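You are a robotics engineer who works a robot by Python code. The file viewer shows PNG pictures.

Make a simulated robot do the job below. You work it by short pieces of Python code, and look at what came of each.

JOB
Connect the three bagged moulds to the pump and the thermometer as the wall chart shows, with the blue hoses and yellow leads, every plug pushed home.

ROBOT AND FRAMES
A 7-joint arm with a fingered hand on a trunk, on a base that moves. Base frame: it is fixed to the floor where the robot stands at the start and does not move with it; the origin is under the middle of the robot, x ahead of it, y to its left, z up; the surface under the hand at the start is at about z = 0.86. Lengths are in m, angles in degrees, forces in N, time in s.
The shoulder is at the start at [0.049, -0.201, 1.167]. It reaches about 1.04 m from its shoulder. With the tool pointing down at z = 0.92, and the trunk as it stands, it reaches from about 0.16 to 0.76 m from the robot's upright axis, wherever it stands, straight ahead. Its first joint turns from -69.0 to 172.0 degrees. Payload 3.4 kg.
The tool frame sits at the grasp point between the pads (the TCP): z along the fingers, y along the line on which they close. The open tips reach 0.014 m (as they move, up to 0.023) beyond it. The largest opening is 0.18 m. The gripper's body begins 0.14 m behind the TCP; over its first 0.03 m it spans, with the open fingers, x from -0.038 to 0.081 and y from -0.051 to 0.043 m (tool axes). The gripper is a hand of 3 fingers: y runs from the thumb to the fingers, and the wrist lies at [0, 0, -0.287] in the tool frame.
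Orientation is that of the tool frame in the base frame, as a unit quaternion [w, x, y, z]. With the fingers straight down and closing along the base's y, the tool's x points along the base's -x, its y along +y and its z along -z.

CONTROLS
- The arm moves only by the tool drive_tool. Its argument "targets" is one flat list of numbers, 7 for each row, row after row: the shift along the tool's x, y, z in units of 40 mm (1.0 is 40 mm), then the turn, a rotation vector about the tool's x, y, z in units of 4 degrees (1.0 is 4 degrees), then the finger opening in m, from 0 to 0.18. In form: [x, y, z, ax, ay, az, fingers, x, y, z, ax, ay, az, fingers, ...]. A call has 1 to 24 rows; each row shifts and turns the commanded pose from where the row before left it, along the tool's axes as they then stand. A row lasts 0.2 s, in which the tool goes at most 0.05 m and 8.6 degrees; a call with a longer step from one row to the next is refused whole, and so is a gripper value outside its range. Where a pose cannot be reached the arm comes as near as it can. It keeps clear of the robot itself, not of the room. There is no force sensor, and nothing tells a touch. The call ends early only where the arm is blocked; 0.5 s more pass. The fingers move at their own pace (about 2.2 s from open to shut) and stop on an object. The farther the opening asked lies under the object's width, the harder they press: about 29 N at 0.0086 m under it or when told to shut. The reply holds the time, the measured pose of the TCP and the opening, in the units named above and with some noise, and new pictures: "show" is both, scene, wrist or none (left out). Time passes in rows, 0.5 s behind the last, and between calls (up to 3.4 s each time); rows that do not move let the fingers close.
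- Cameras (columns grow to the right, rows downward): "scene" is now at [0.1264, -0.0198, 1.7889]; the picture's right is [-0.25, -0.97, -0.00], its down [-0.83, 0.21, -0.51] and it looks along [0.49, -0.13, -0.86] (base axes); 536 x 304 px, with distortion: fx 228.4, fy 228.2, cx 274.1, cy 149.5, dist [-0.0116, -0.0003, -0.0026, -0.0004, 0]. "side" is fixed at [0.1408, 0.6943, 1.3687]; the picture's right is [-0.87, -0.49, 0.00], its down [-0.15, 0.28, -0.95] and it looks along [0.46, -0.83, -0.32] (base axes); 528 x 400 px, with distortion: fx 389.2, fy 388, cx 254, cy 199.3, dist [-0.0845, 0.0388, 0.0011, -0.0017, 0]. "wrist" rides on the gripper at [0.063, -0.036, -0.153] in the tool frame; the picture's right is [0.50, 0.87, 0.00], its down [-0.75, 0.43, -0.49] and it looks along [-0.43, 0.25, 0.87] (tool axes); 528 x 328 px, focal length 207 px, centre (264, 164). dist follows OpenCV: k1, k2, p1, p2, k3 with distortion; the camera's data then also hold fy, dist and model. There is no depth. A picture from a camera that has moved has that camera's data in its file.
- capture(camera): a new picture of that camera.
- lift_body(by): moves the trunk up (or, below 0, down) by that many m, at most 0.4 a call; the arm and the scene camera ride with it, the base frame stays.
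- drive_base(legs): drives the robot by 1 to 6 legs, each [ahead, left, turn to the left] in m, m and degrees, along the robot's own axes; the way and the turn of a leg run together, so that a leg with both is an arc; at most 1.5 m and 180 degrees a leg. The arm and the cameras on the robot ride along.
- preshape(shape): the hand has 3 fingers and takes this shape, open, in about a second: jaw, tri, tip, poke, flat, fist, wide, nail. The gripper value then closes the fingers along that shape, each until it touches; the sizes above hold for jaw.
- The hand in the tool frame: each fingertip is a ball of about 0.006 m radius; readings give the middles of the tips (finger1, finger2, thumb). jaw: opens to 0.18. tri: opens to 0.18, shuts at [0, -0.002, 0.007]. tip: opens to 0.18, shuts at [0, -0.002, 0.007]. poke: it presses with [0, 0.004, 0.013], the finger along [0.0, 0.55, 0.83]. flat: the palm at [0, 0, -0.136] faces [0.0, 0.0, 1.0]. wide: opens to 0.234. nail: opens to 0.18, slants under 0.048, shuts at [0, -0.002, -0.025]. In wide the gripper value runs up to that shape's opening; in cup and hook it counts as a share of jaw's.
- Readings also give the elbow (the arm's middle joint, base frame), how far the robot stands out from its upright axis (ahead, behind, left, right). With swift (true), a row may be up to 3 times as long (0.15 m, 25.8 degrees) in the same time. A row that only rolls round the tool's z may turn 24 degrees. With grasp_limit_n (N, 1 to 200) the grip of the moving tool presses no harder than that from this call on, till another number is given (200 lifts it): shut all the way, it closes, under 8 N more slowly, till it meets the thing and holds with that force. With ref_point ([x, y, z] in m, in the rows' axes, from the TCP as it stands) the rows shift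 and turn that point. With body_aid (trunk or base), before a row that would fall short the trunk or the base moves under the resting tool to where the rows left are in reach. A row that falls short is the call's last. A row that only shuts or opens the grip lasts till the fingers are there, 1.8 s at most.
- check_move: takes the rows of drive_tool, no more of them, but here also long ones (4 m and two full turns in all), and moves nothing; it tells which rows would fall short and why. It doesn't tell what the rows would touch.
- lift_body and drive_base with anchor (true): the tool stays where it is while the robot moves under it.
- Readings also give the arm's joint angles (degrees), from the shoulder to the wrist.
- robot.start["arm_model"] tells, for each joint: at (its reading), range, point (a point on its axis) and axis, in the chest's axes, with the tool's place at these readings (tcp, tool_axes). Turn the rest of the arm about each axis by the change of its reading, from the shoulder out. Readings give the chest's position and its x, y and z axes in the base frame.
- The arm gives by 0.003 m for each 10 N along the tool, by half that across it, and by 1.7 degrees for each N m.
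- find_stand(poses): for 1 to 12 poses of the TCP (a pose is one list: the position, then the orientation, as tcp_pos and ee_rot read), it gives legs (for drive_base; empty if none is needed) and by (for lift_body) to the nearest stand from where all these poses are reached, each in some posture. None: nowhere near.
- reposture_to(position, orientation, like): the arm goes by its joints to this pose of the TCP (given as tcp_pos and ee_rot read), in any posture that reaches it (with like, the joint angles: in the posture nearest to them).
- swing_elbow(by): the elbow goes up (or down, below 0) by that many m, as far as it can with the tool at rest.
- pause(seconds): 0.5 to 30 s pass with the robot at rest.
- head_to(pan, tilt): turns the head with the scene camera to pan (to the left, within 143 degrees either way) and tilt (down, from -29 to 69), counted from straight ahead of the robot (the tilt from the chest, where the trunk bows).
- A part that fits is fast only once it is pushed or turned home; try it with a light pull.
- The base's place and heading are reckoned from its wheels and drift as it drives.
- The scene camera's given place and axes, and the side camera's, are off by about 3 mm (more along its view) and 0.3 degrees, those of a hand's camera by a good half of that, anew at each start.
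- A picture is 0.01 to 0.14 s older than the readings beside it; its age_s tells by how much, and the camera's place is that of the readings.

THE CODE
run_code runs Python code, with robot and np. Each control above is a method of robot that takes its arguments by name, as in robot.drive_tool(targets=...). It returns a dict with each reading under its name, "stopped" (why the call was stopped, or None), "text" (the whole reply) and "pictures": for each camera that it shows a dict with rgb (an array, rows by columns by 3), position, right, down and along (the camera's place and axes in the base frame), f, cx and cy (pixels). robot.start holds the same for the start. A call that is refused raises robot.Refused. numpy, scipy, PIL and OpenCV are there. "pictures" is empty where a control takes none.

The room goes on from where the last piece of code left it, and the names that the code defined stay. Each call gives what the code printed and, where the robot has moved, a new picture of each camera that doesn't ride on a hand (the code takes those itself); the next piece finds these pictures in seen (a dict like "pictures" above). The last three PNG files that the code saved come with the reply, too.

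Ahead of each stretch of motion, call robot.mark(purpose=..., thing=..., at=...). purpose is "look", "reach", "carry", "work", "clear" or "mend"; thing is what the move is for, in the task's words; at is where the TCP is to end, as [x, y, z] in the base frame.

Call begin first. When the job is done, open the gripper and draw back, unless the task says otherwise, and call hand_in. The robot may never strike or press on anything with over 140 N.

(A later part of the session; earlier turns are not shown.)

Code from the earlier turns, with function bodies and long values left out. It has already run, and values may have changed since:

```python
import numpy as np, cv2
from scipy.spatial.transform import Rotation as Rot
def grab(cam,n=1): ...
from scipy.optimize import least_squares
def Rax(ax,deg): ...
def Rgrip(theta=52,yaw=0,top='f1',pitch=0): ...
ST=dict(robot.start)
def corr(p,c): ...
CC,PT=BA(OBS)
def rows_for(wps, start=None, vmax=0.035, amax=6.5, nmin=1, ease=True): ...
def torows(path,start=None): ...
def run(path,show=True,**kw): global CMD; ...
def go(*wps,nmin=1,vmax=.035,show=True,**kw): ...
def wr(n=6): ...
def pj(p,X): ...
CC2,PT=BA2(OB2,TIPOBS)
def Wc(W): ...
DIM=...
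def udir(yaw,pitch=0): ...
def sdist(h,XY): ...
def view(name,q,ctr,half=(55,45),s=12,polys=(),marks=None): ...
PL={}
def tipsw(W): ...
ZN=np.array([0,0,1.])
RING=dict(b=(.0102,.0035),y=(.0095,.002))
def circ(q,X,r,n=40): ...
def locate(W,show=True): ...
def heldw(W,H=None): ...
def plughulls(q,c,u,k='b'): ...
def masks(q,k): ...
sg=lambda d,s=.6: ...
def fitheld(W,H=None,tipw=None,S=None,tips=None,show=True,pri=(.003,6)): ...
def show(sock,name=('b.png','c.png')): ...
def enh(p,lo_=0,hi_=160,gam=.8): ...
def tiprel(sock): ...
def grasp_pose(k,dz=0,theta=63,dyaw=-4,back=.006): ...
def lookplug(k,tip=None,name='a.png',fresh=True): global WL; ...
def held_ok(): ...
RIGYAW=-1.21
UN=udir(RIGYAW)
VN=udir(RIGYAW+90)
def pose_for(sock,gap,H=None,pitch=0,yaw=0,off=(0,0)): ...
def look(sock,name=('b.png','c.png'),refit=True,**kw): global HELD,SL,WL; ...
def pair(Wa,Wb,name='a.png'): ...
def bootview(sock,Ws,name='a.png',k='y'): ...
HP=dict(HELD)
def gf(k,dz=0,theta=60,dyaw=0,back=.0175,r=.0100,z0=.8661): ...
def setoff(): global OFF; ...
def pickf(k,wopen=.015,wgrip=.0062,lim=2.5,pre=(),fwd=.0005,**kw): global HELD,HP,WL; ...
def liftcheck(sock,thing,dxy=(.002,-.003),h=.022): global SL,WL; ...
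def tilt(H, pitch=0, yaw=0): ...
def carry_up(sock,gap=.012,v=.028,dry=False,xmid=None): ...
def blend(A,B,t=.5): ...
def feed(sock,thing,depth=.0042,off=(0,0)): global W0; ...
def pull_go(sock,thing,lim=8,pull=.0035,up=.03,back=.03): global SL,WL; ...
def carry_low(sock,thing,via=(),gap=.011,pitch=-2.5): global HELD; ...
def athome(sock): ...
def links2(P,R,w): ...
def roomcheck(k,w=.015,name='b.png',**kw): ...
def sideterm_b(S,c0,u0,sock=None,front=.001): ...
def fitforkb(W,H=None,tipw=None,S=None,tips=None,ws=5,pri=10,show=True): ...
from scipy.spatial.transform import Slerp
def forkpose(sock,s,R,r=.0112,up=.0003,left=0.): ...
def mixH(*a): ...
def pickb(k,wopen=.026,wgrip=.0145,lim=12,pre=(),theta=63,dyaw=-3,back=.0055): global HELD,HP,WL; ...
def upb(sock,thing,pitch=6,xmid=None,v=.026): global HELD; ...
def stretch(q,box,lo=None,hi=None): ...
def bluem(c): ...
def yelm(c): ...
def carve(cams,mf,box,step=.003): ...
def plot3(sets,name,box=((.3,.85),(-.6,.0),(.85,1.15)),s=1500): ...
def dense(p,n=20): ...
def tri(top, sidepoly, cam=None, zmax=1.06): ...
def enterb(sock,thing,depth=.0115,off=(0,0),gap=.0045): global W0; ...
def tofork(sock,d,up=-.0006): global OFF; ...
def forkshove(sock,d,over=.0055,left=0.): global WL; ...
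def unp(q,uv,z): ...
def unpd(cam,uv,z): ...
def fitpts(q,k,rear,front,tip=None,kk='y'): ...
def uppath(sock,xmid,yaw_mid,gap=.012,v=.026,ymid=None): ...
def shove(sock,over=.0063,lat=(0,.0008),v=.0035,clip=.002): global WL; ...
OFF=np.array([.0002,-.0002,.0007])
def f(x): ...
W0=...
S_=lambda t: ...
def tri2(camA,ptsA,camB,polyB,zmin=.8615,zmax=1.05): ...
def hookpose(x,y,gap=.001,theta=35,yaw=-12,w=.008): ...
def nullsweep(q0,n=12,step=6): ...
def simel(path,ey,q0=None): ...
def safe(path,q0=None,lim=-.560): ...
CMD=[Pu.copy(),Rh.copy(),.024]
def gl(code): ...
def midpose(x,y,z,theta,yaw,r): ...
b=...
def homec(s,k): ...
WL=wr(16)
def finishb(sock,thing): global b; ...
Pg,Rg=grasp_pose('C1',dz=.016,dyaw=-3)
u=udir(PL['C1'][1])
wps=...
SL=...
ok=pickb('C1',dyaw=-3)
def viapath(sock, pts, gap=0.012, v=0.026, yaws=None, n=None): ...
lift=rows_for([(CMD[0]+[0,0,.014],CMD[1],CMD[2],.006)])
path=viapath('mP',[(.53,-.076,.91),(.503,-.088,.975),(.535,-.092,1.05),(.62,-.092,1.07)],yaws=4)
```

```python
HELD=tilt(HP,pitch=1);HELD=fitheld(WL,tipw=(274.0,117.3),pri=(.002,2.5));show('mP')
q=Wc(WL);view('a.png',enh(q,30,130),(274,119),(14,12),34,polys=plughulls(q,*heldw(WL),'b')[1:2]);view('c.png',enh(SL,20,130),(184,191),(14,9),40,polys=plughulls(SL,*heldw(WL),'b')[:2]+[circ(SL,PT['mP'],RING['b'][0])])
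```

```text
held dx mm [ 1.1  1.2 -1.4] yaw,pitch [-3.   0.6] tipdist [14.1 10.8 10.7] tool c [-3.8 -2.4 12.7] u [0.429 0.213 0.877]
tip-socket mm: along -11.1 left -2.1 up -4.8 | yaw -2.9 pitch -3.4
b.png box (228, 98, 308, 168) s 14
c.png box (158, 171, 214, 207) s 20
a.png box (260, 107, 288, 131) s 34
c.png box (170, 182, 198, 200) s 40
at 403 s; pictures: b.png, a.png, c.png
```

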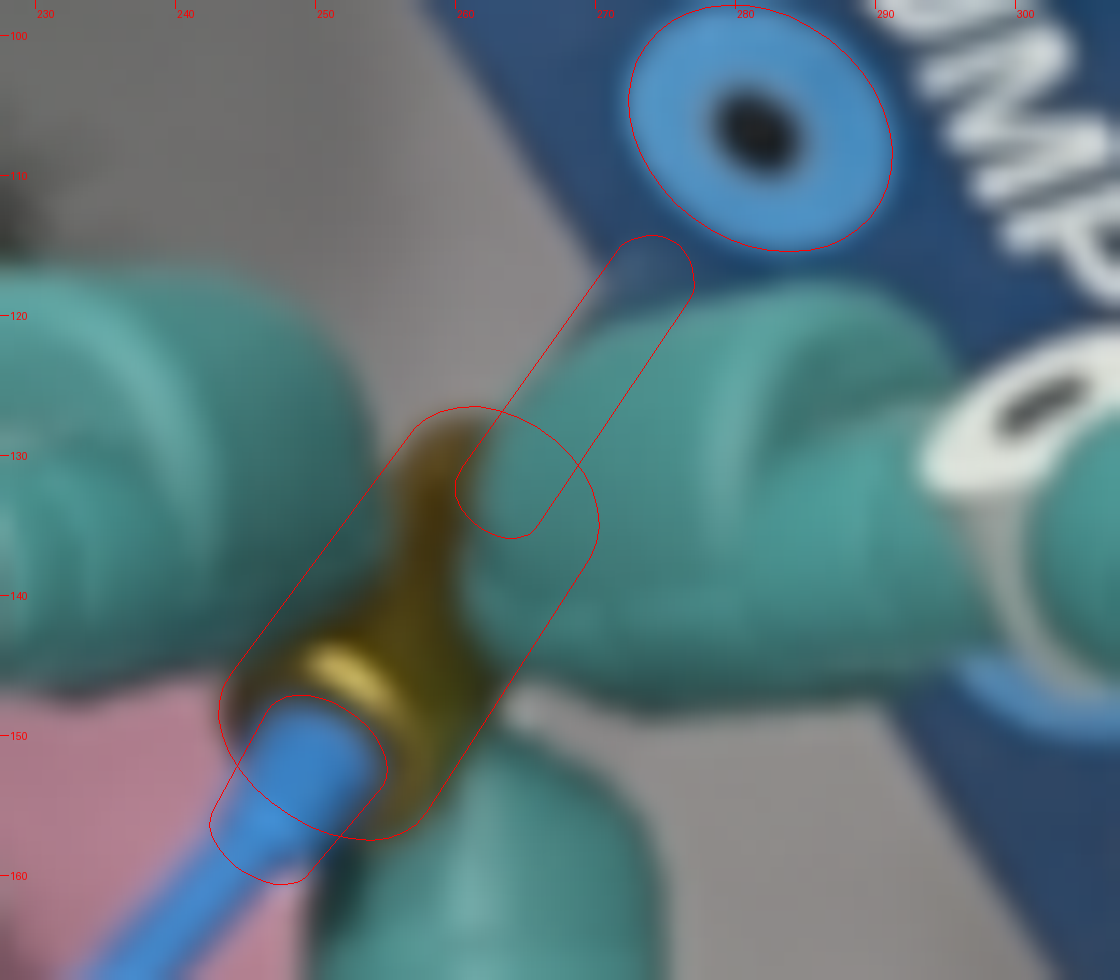

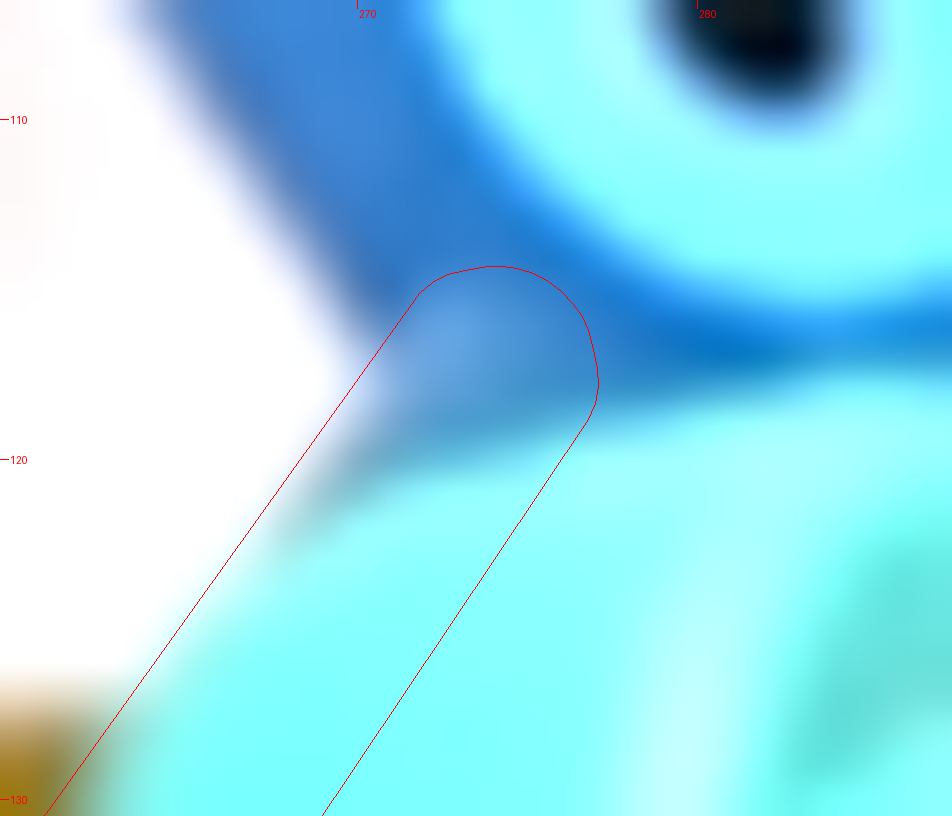

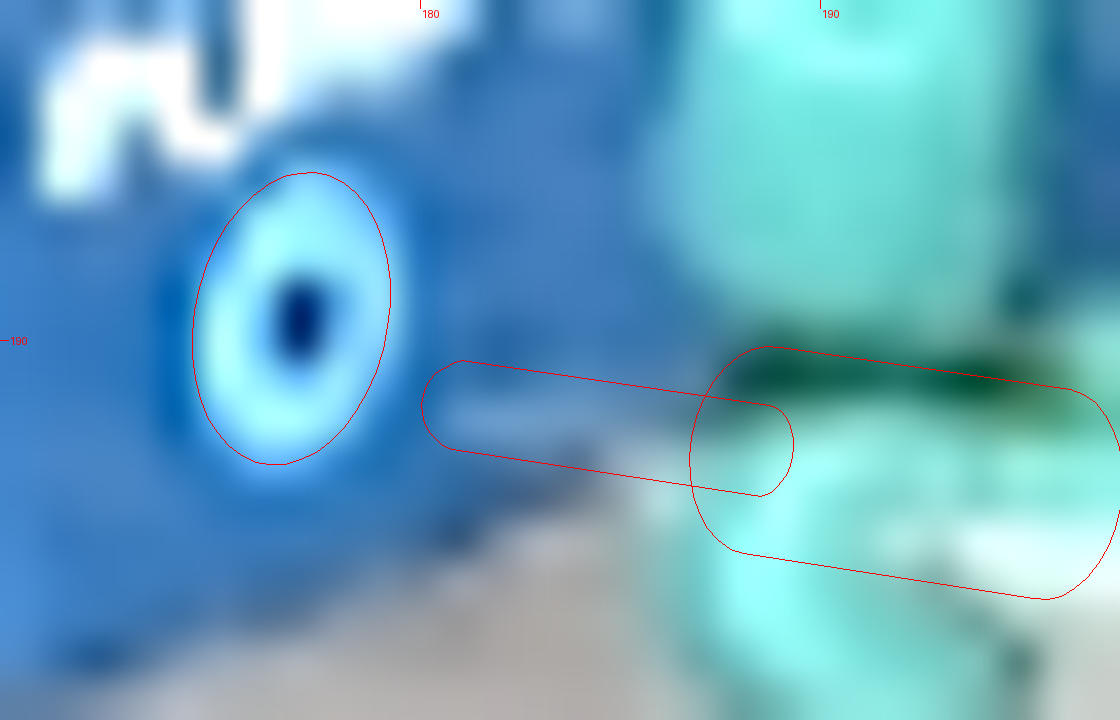

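```python
Hm=dict(HELD);d=enterb('mP','TRAP IN hose plug into MANIFOLD PUMP',depth=.012);print(d);pair(W0,WL)
```

```text
t 404.7 stop None tcp [0.7819, -0.0912, 1.0624] err mm [-0.8 -0.3  0.5] deg [0.2 0.  0. ] w 0.0179 
   q [25.6, -7.0, -20.3, 91.6, -22.5, -61.4, 85.9] elb [0.2115, -0.1432, 1.0394] tips [[0.0067, 0.0025, 0.0045], [-0.0112, 0.0059, 0.0057], [-0.0003, -0.0124, 0.006]]
rings {'mG': (-0.0, 0.0, 1.01)}
fit-cmd mm [-1.  -0.4  0.5] deg [0.15 0.02 0.02]
held dx mm [-0.2 -0.3  0.5] yaw,pitch [-2.2  1.3] tipdist [13.6 10.7 10.7] tool c [-3.6 -2.  12.3] u [0.428 0.257 0.866]
tip-socket mm: along 10.6 left -1.4 up 1.2 | yaw -2.2 pitch 1.3
b.png box (228, 98, 308, 168) s 14
c.png box (158, 171, 214, 207) s 20
tips (along,left,up) mm
 [[-33.5   1.5  13.8]
 [-39.4 -10.2   1.1]
 [-38.4  11.1   1.3]]
0.010605518798288437
at 405 s; pictures: scene, side, b.png, c.png, a.png
```

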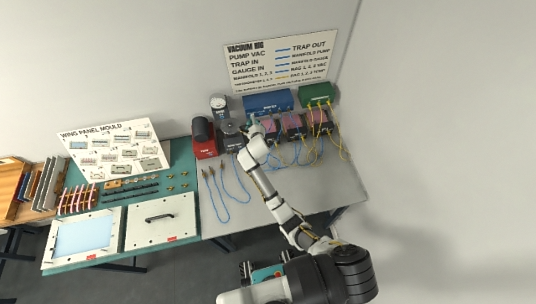

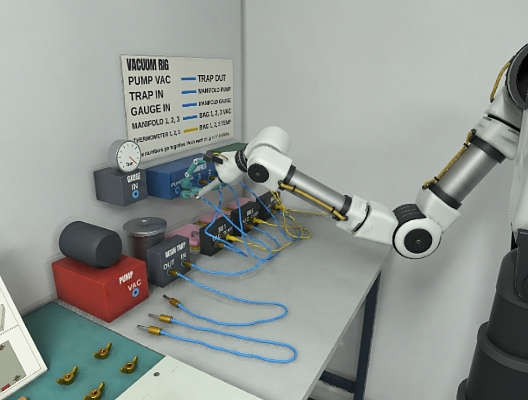

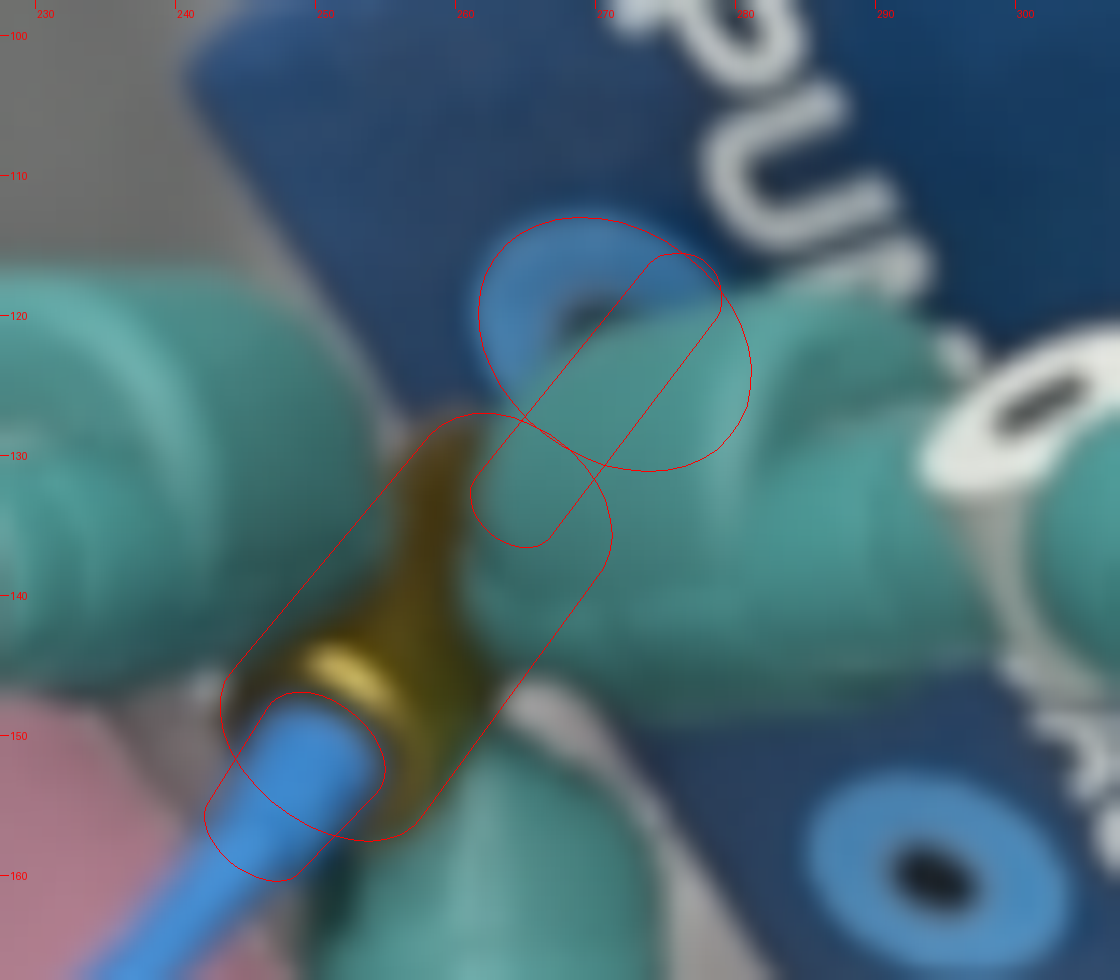

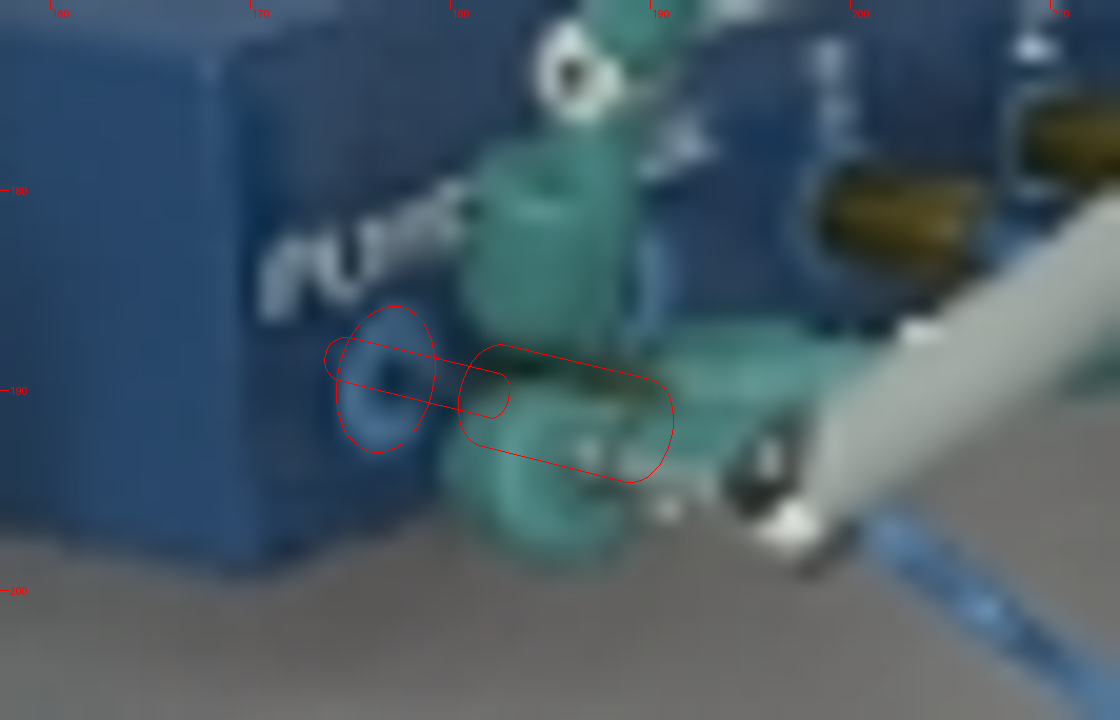

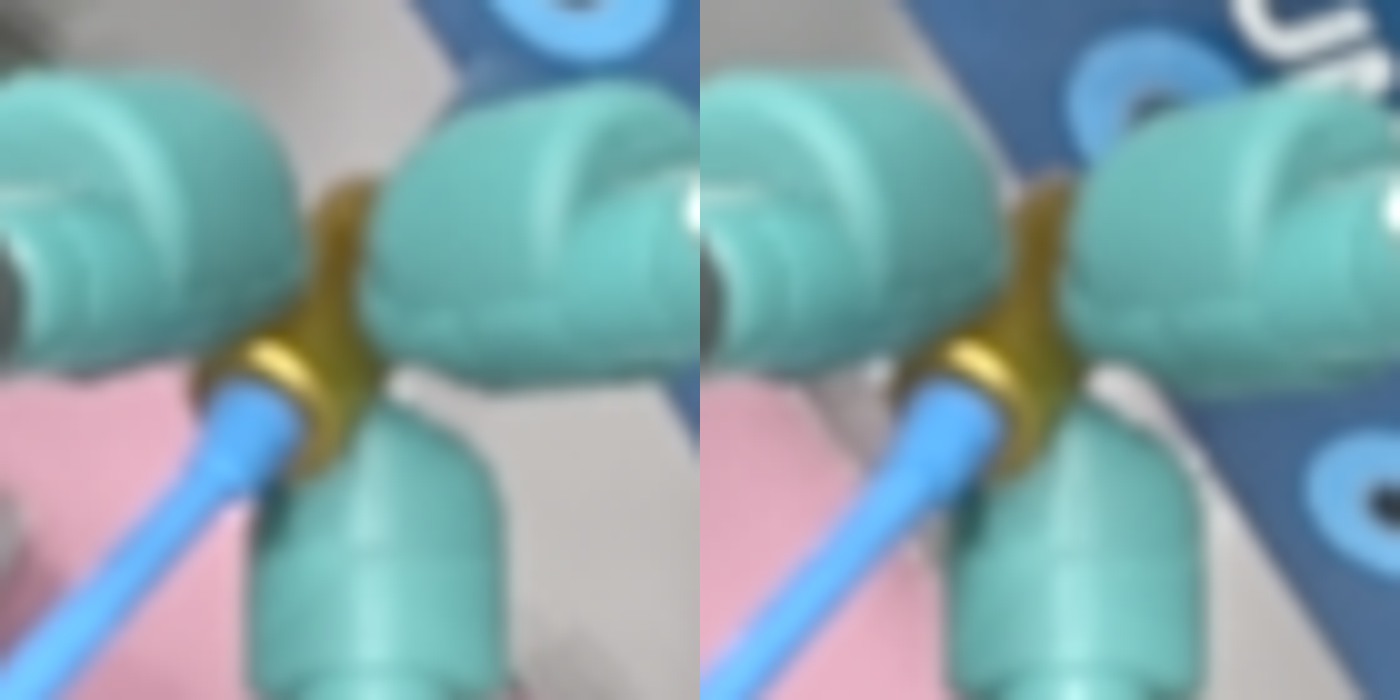

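```python
print(finishb('mP','TRAP IN hose plug in MANIFOLD PUMP'))
```

```text
t 406.4 stop None tcp [0.7664, -0.0931, 1.0598] err mm [ 0.3 -2.  -0. ] deg [-0.1 -0.1 -0.2] w 0.0233 
   q [24.1, -6.4, -20.5, 95.3, -20.4, -64.0, 83.2] elb [0.2033, -0.1465, 1.0352] tips [[0.0146, 0.0092, 0.0066], [-0.0152, 0.0088, 0.0073], [0.0005, -0.0183, 0.0073]]
rings {'mG': (0.0, 0.0, 1.0)}
fit-cmd mm [ 0.5 -2.1 -0.1] deg [-0.08 -0.   -0.2 ]
depth mm wrist 1.8 side 0.2 | tips along [-41.5 -54.  -53.8]
b.png box (216, 97, 306, 173) s 12
c.png box (158, 171, 214, 207) s 18
tips (along,left,up) mm
 [[-41.5  -2.4  18.8]
 [-54.  -17.   -4.1]
 [-53.8  14.3  -4.1]]
depth odd 0.00175
False
at 407 s; pictures: scene, side, b.png, c.png
```

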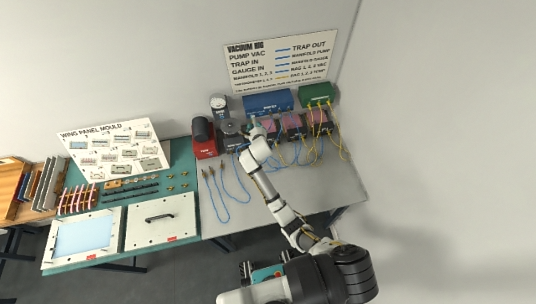

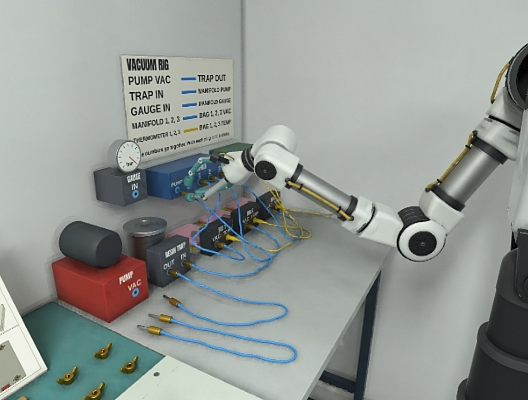

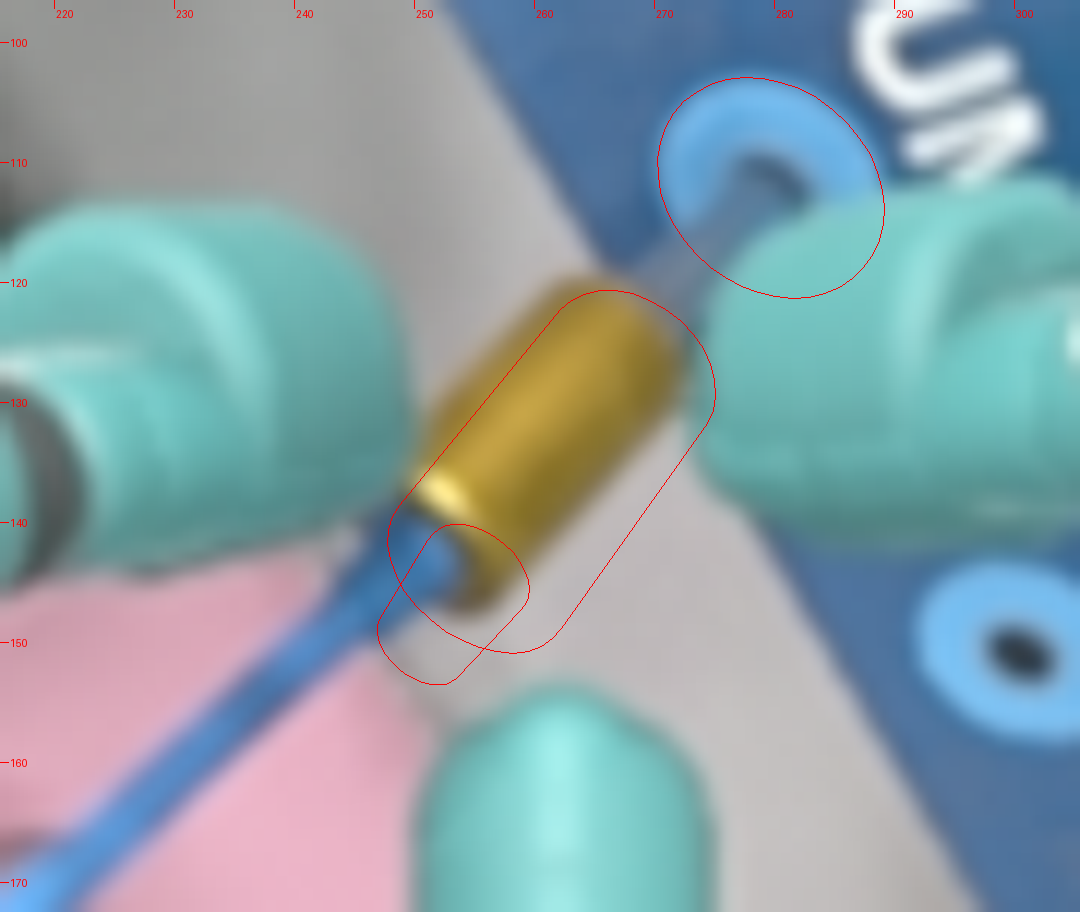

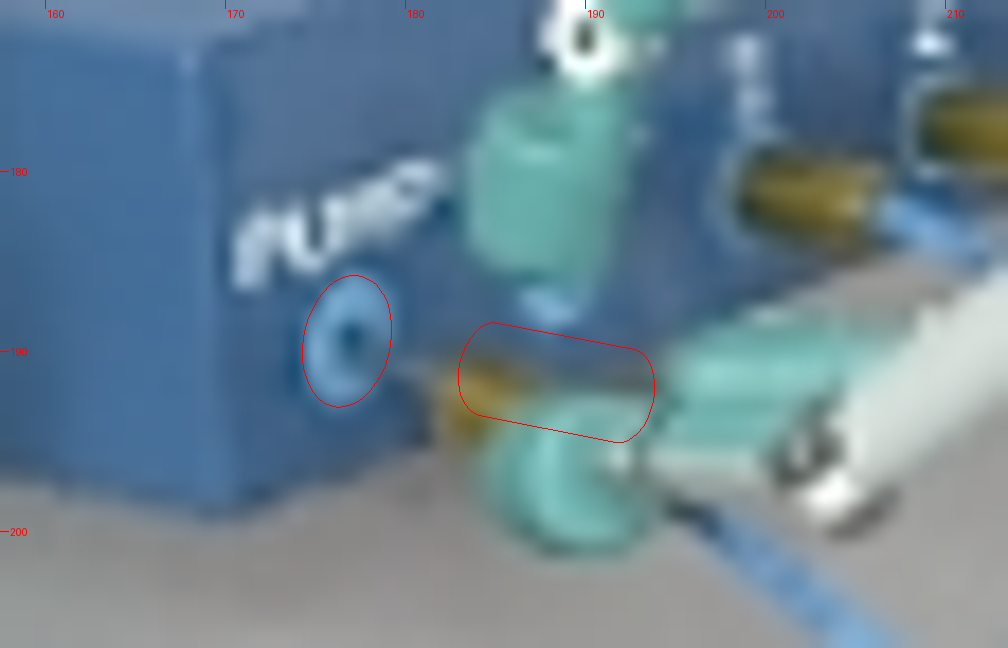

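```python
WL=wr(12);q=locate(WL);SL=corr(grab('side',16),CC['side']);tiprel('mP')
def fitinb(W,S,sock,x0=(.005,-5,10),show=True,ws=1.5):
    D=DIM['b'];q=Wc(W);body,blue,occ=masks(q,'b');sb,_,socc=masks(S,'b')
    def pose(x):
        u=udir(RIGYAW+x[1],x[2]);return PT[sock]+u*(x[0]-D['PL']-D['L']/2)+VN*x[3]+ZN*x[4],u
    x=np.array([*x0,0,0.])
    def grid(cam,c,h):
        uv=pj(cam,c)[0].astype(int);Y,X=np.mgrid[uv[1]-h:uv[1]+h,uv[0]-h:uv[0]+h];return Y,X,np.c_[X.ravel(),Y.ravel()].astype(float)
    for it in range(3):
        c,u=pose(x);sets=[]
        for cam,m,oc,h,wt in ((q,body,occ,40,1),(S,sb,socc,14,ws)):
            Y,X,XY=grid(cam,c,h);hs=plughulls(cam,c,u,'b');sel=(sdist(hs[0],XY)<(6,3,2.5)[it])&~oc[Y,X].ravel();sets.append((cam,XY[sel],m[Y,X].ravel()[sel],wt))
        def f(x):
            r=[]
            for cam,XY,mb,wt in sets:
                hs=plughulls(cam,*pose(x),'b');r.append((sg(sdist(hs[0],XY)+.3,(1.2,.7,.65)[it])*(1-sg(sdist(hs[2],XY),(1.2,.7,.65)[it]))-mb)*wt)
            return np.r_[np.concatenate(r),x[3:]/.001]
        s=least_squares(f,x,x_scale=[.001,1,1,.001,.001]);x=s.x
    c,u=pose(x);sd=np.sqrt(np.diag(np.linalg.inv(s.jac.T@s.jac)))*np.sqrt(np.mean(s.fun**2))
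    if show:
        print('depth %.1f yaw %.1f pitch %.1f'%(x[0]*1e3,x[1],x[2]),'off',(x[3:]*1e3).round(1),'sd',(sd[:3]*[1e3,1,1]).round(2))
        view('b.png',enh(q,0,200),pj(q,c)[0]+[4,-2],(36,32),15,polys=plughulls(q,c,u,'b')+[circ(q,PT[sock],RING['b'][0])])
        view('c.png',enh(S,0,180),pj(S,PT[sock])[0]+[12,3],(20,13),28,polys=plughulls(S,c,u,'b')+[circ(S,PT[sock],RING['b'][0])])
    return x,c,u
x,c,u=fitinb(WL,SL,'mP');v=np.cross(ZN,u);v/=np.linalg.norm(v);w_=np.cross(u,v);t=tipsw(WL)-c;print('tips in plug frame',(np.c_[t@u,t@v,t@w_]*1e3).round(1))
view('a.png',SL,(240,235),(85,70),8)
```

```text
rings {'mG': (0.0, 0.0, 1.0)}
fit-cmd mm [ 0.5 -2.1 -0.1] deg [-0.08 -0.   -0.2 ]
tips (along,left,up) mm
 [[-41.5  -2.5  18.8]
 [-54.  -17.   -4.1]
 [-53.9  14.3  -4.1]]
depth 6.2 yaw -0.5 pitch 9.1 off [ 0.1 -0.4] sd [0.29 0.27 0.47]
b.png box (226, 99, 298, 163) s 15
c.png box (168, 179, 208, 205) s 28
tips in plug frame [[ -1.5  -3.   25.5]
 [-17.2 -17.6   4.9]
 [-17.4  13.7   4.9]]
a.png box (155, 165, 325, 305) s 8
at 407 s; pictures: b.png, c.png, a.png
```

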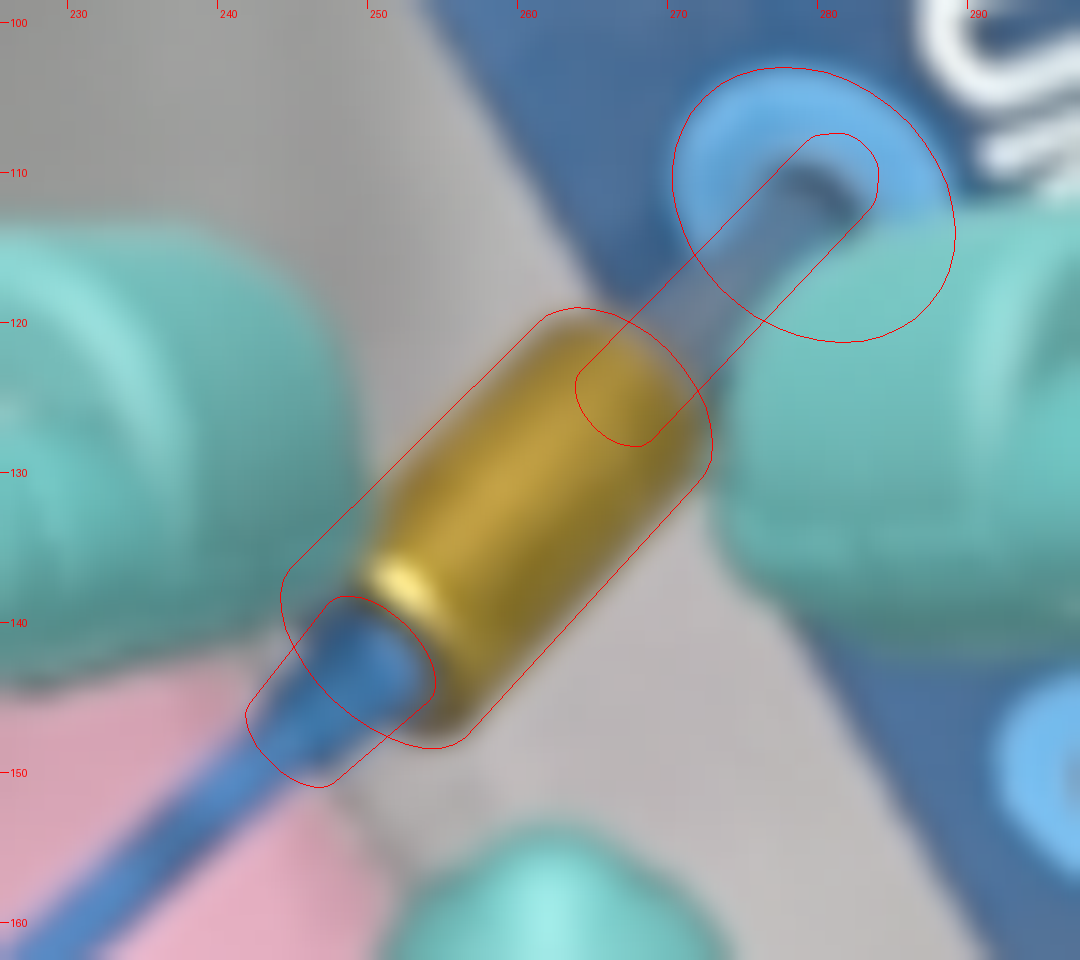

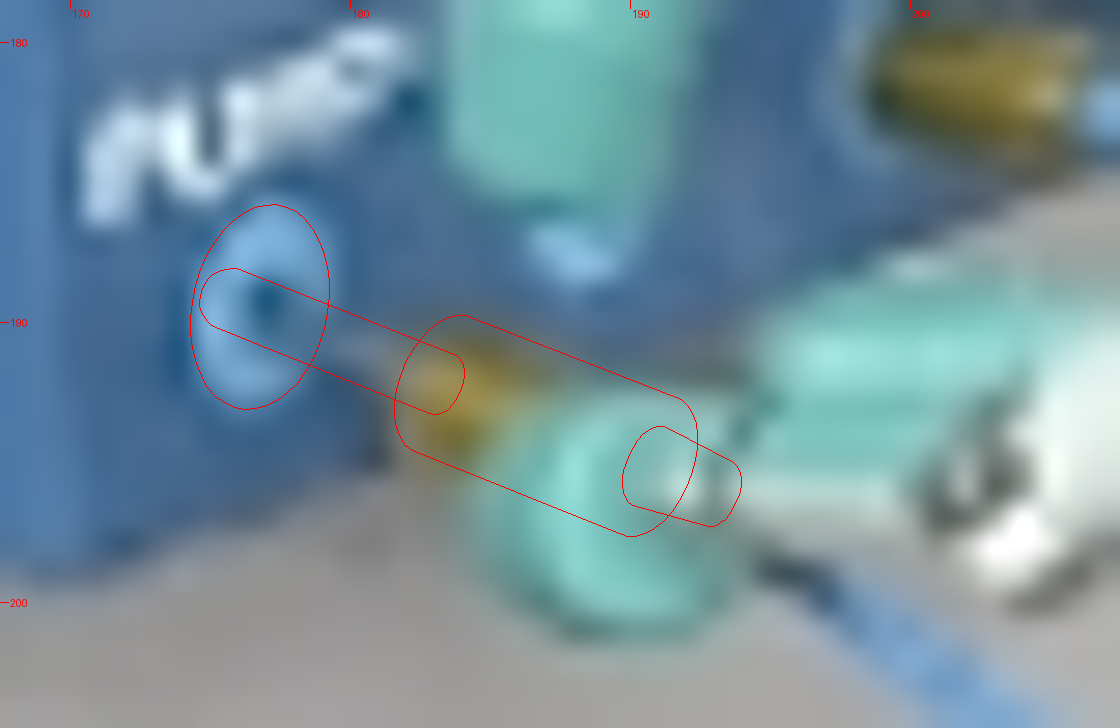

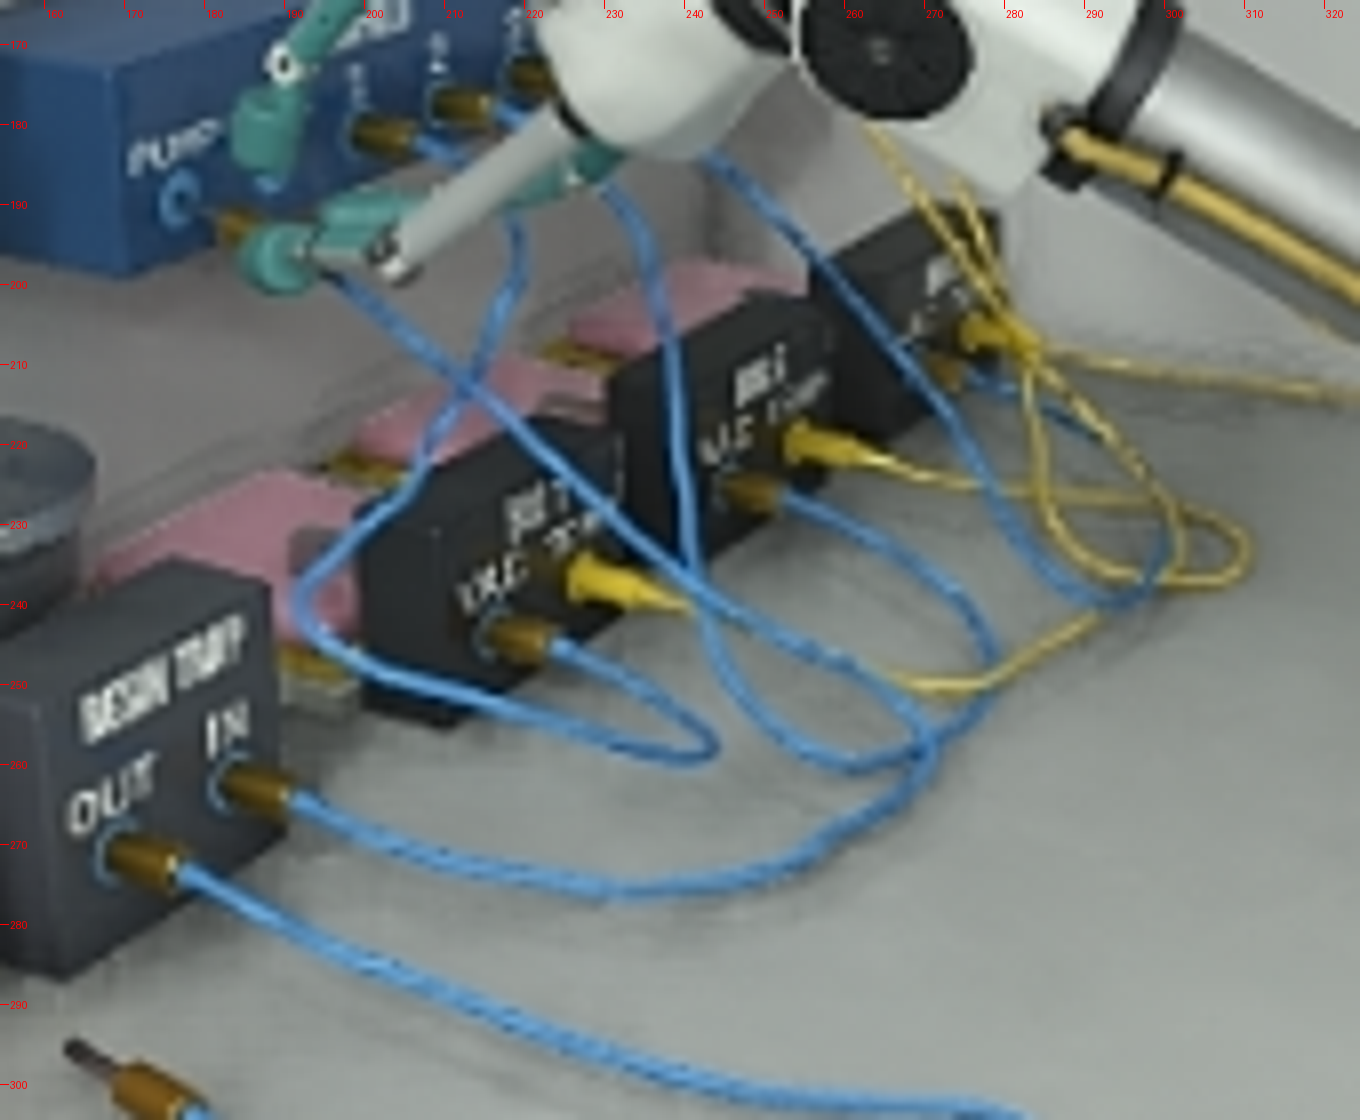

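```python
Xin=(x,c,u);R69=Rgrip(60+x[2],RIGYAW);r_=.0105;mid=(np.array([0,-r_,.007])+np.array([-.866*r_,.5*r_,.007]))/2
G=c-u*(.013+.0068)-w_*.0018;Pf=G-R69@mid-np.array([.0004,-.001,.0003]);print((Pf-CMD[0])*1e3)
robot.mark(purpose='mend',thing='TRAP IN hose plug hanging in MANIFOLD PUMP',at=Pf.tolist())
path=rows_for([(Pf,R69,.024,.005)],amax=4)
if safe(path):
    run(path);WL=wr(8);locate(WL);SL=corr(grab('side',8),CC['side']);x,c,u=fitinb(WL,SL,'mP',x0=x[:3]);t=tipsw(WL)-c;print('tips in plug frame',(np.c_[t@u,t@v,t@w_]*1e3).round(1))
```

```text
[ -3.9901   1.3474 -11.1728]
pred {'low': 0.206, 'ymin': -0.223, 'elbow': array([ 0.17, -0.15,  1.02]), 'q': array([ 18.,  -6., -21.,  94., -28., -49.,  89.])} min y -0.223 low 0.206
t 407.9 stop None tcp [0.7613, -0.0901, 1.0487] err mm [-0.9 -0.3  0. ] deg [-0.3  0.2  0.2] w 0.0236 
   q [18.1, -5.3, -21.4, 94.4, -27.9, -49.8, 89.0] elb [0.1683, -0.1522, 1.0134] tips [[0.0146, 0.0092, 0.0066], [-0.0152, 0.0088, 0.0073], [0.0005, -0.0183, 0.0073]]
rings {'mG': (0.1, -0.0, 1.01)}
fit-cmd mm [-0.4  0.1  1. ] deg [-0.17  0.13  0.07]
depth 6.4 yaw -1.4 pitch 9.6 off [-0.1 -0.4] sd [0.38 0.29 0.47]
b.png box (235, 98, 307, 162) s 15
c.png box (168, 179, 208, 205) s 28
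tips in plug frame [[ -9.7   0.2  18.9]
 [-22.  -14.5  -3.9]
 [-22.7  16.8  -3.9]]
at 408 s; pictures: scene, side, b.png, c.png
```

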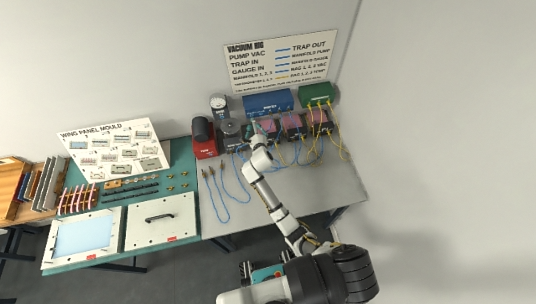

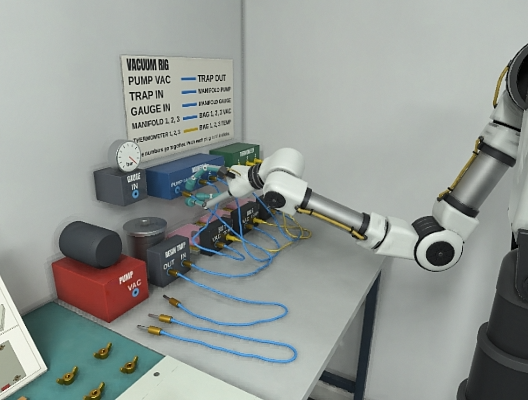

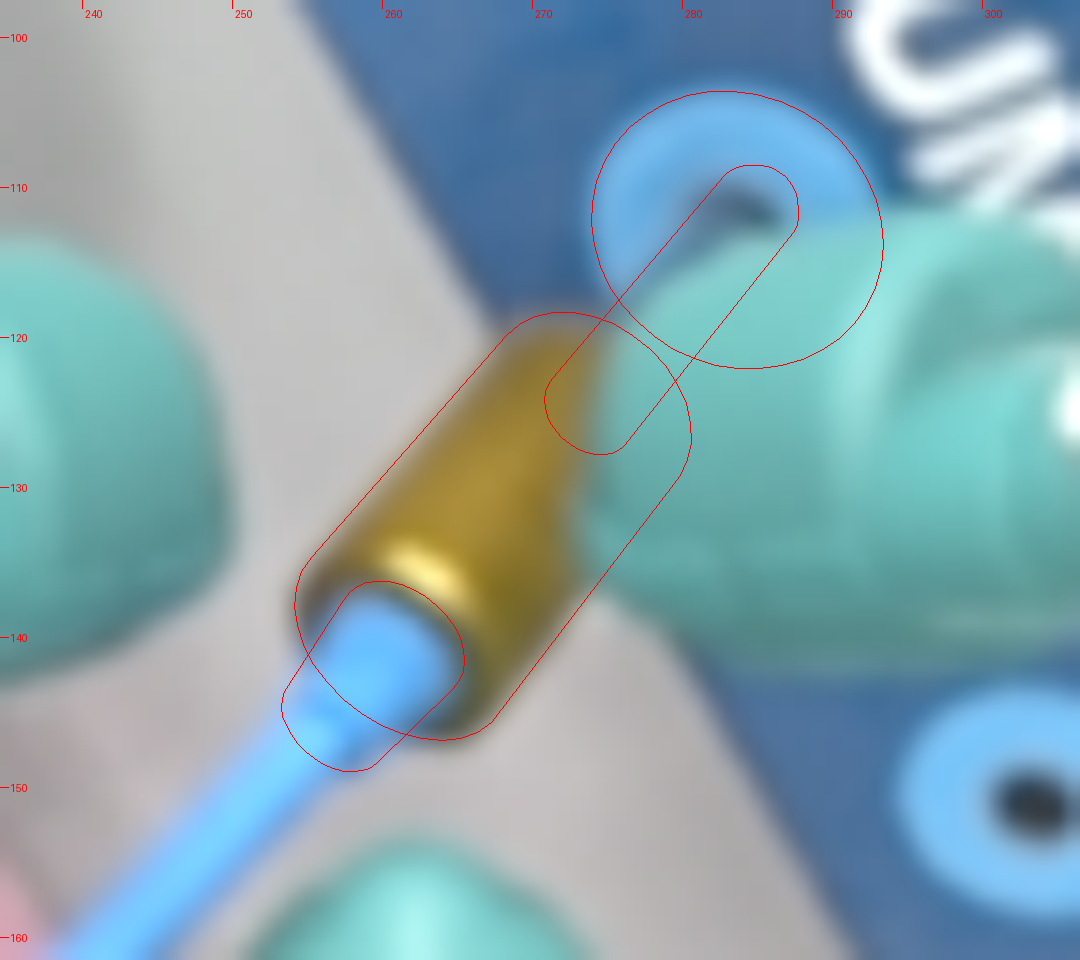

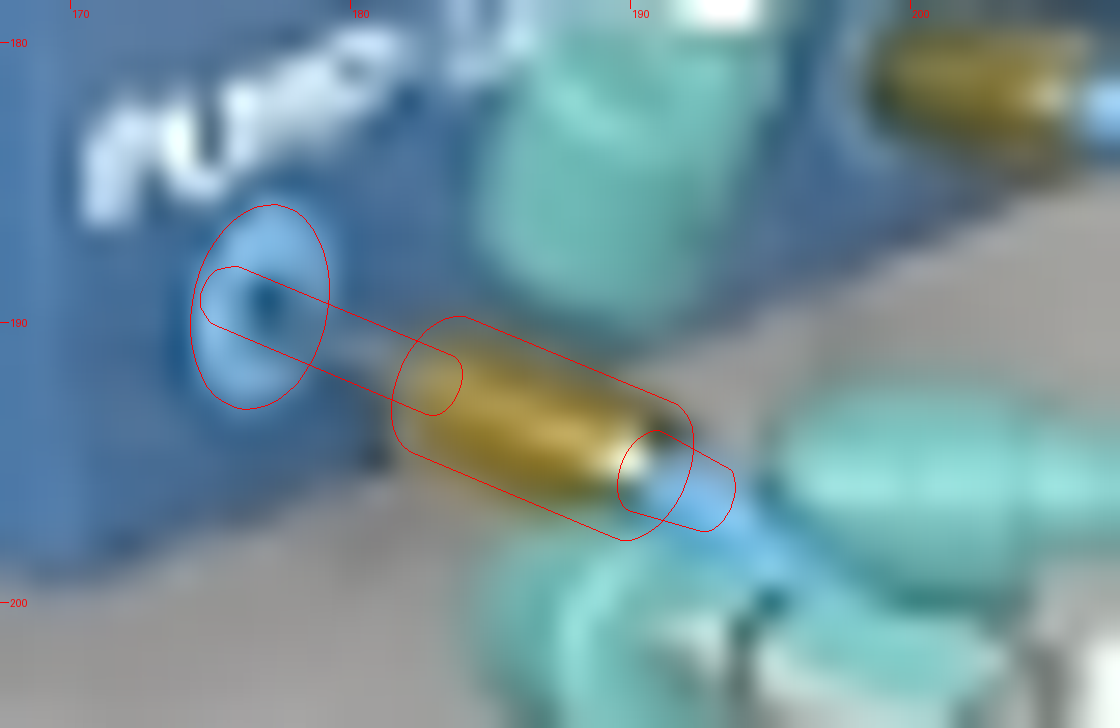

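```python
Pf=CMD[0]+u*.0007-w_*.0012-v*.0007
run([(Pf,CMD[1],.0072)]*3,grasp_limit_n=3,show=False);WL=wr(6);locate(WL);t=tipsw(WL)-c;tp=np.c_[t@u,t@v,t@w_];print('tips in plug frame',(tp*1e3).round(1))
if abs(tp[1:,2].mean())<.0035 and abs(tp[1,1]-tp[2,1])>.0135:
    tm=tipsw(WL)[1:].mean(0);e=WL['fit'][0]-CMD[0];R60=Rgrip(61,RIGYAW);ml=WL['fit'][1].T@(tm-WL['fit'][0]);s_=-np.linalg.norm(tm-PT['mP'])
    P2=PT['mP']+UN*(s_+.004)-ZN*.0006-R60@ml-e
    robot.mark(purpose='work',thing='TRAP IN hose plug into MANIFOLD PUMP',at=(P2+UN*.02).tolist())
    go((P2,R60,CMD[2],.003));WL=wr(6);locate(WL);tiprel('mP')
SL=corr(grab('side',8),CC['side']);view('c.png',enh(SL,0,180),(189,192),(20,13),28,polys=[circ(SL,PT['mP'],RING['b'][0])]);view('b.png',enh(Wc(WL),0,200),(268,130),(36,32),15)
```

```text
rings {'mG': (0.0, 0.1, 1.0)}
fit-cmd mm [ 0.1 -0.7  0.8] deg [-0.16  0.07  0.05]
tips in plug frame [[-12.9  -1.3  10.9]
 [-19.4  -9.1  -1.3]
 [-19.7   7.8  -1.9]]
t 411.2 stop None tcp [0.7668, -0.0913, 1.058] err mm [-0.1 -0.5 -0.7] deg [-0.2  0.2 -0. ] w 0.0089 
   q [23.7, -6.0, -20.8, 95.1, -20.6, -62.7, 83.7] elb [0.198, -0.1491, 1.0309] tips [[0.0064, 0.0047, 0.0059], [-0.0088, 0.0054, 0.0074], [-0.0001, -0.0098, 0.007]]
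rings {'mG': (0.0, 0.1, 1.02)}
fit-cmd mm [-0.1 -0.8 -0.1] deg [-0.08  0.11 -0.03]
tips (along,left,up) mm
 [[-46.8  -1.   10. ]
 [-51.7  -9.2  -1.9]
 [-52.1   8.3  -1.8]]
c.png box (169, 179, 209, 205) s 28
b.png box (232, 98, 304, 162) s 15
at 411 s; pictures: scene, side, c.png, b.png
```

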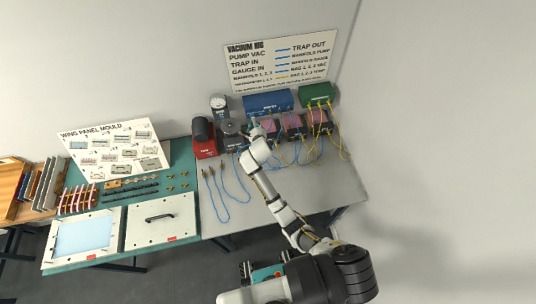

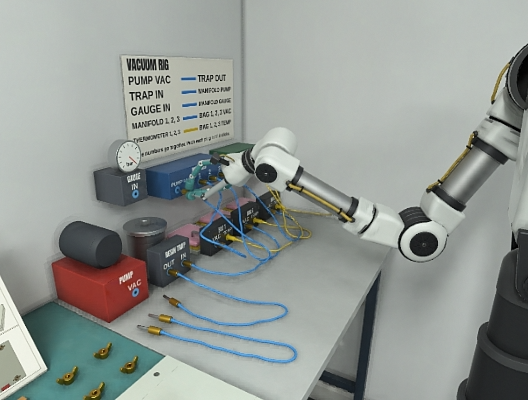

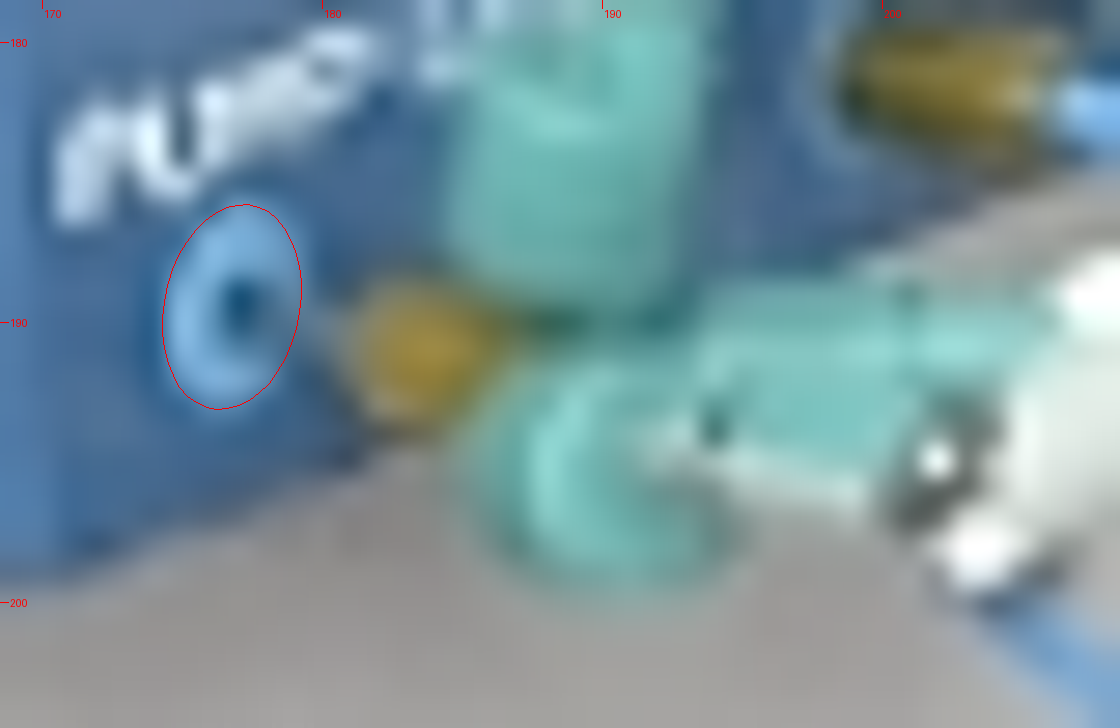

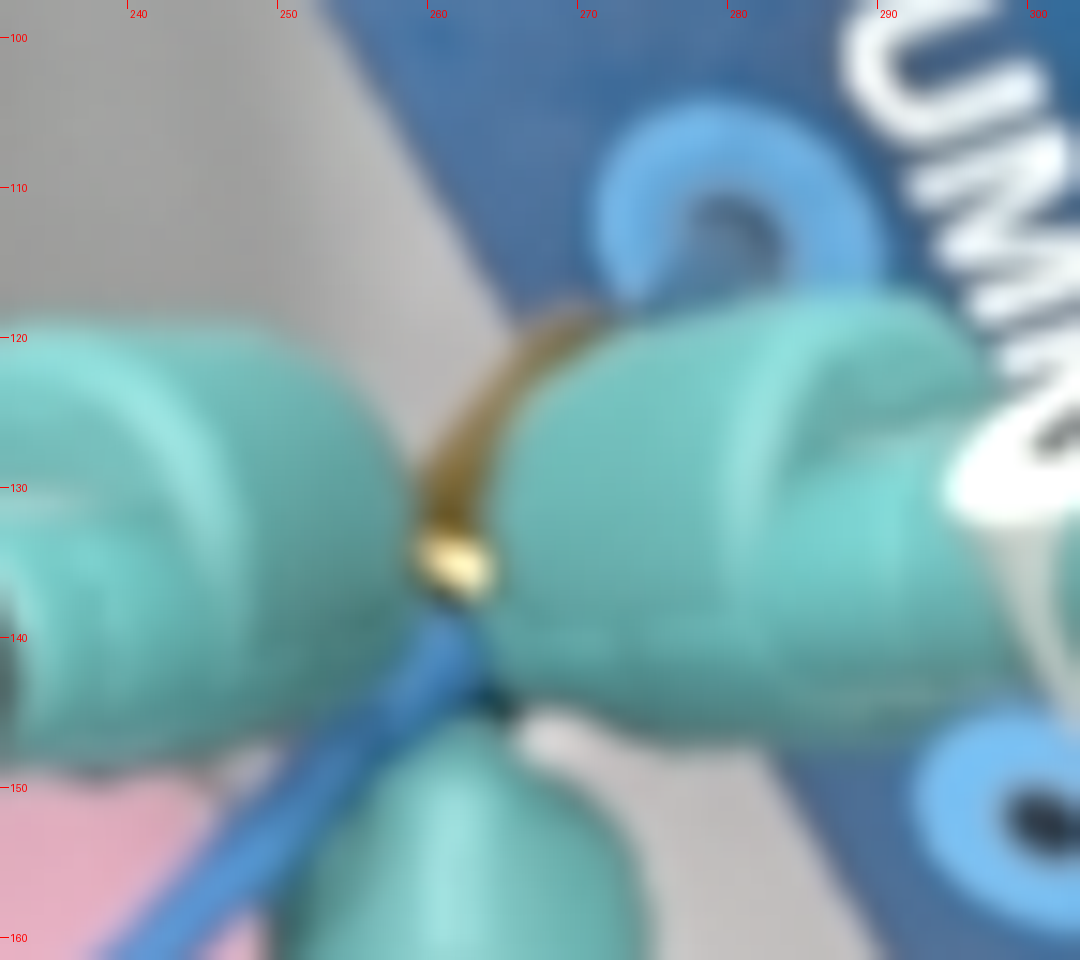

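```python
shove('mP',over=.0055,lat=(0,-.0005),v=.004);print(athome('mP'))
if athome('mP'): b=pull_go('mP','TRAP IN hose plug in MANIFOLD PUMP',lim=6,pull=.0045)
```

```text
t 413.4 stop None tcp [0.7911, -0.0909, 1.0615] err mm [-5.7  0.3  2.1] deg [-0.   0.3  0. ] w 0.0107 
   q [27.4, -6.5, -19.9, 89.5, -19.7, -61.0, 83.9] elb [0.2228, -0.1438, 1.0466] tips [[0.0061, 0.0028, 0.0045], [-0.0102, 0.0041, 0.0061], [-0.0003, -0.0089, 0.0058]]
rings {'mG': (-0.1, 0.1, 1.0)}
fit-cmd mm [-6.2  0.3  1.5] deg [-0.04  0.3   0.02]
tips (along,left,up) mm
 [[-24.7   1.8  11.9]
 [-29.9  -7.5  -0.7]
 [-29.2   8.7   1.3]]
advance 29.9, arm gives 6.2
t.png box (233, 118, 283, 168) s 14
False
at 413 s; pictures: scene, side, t.png, a.png
```

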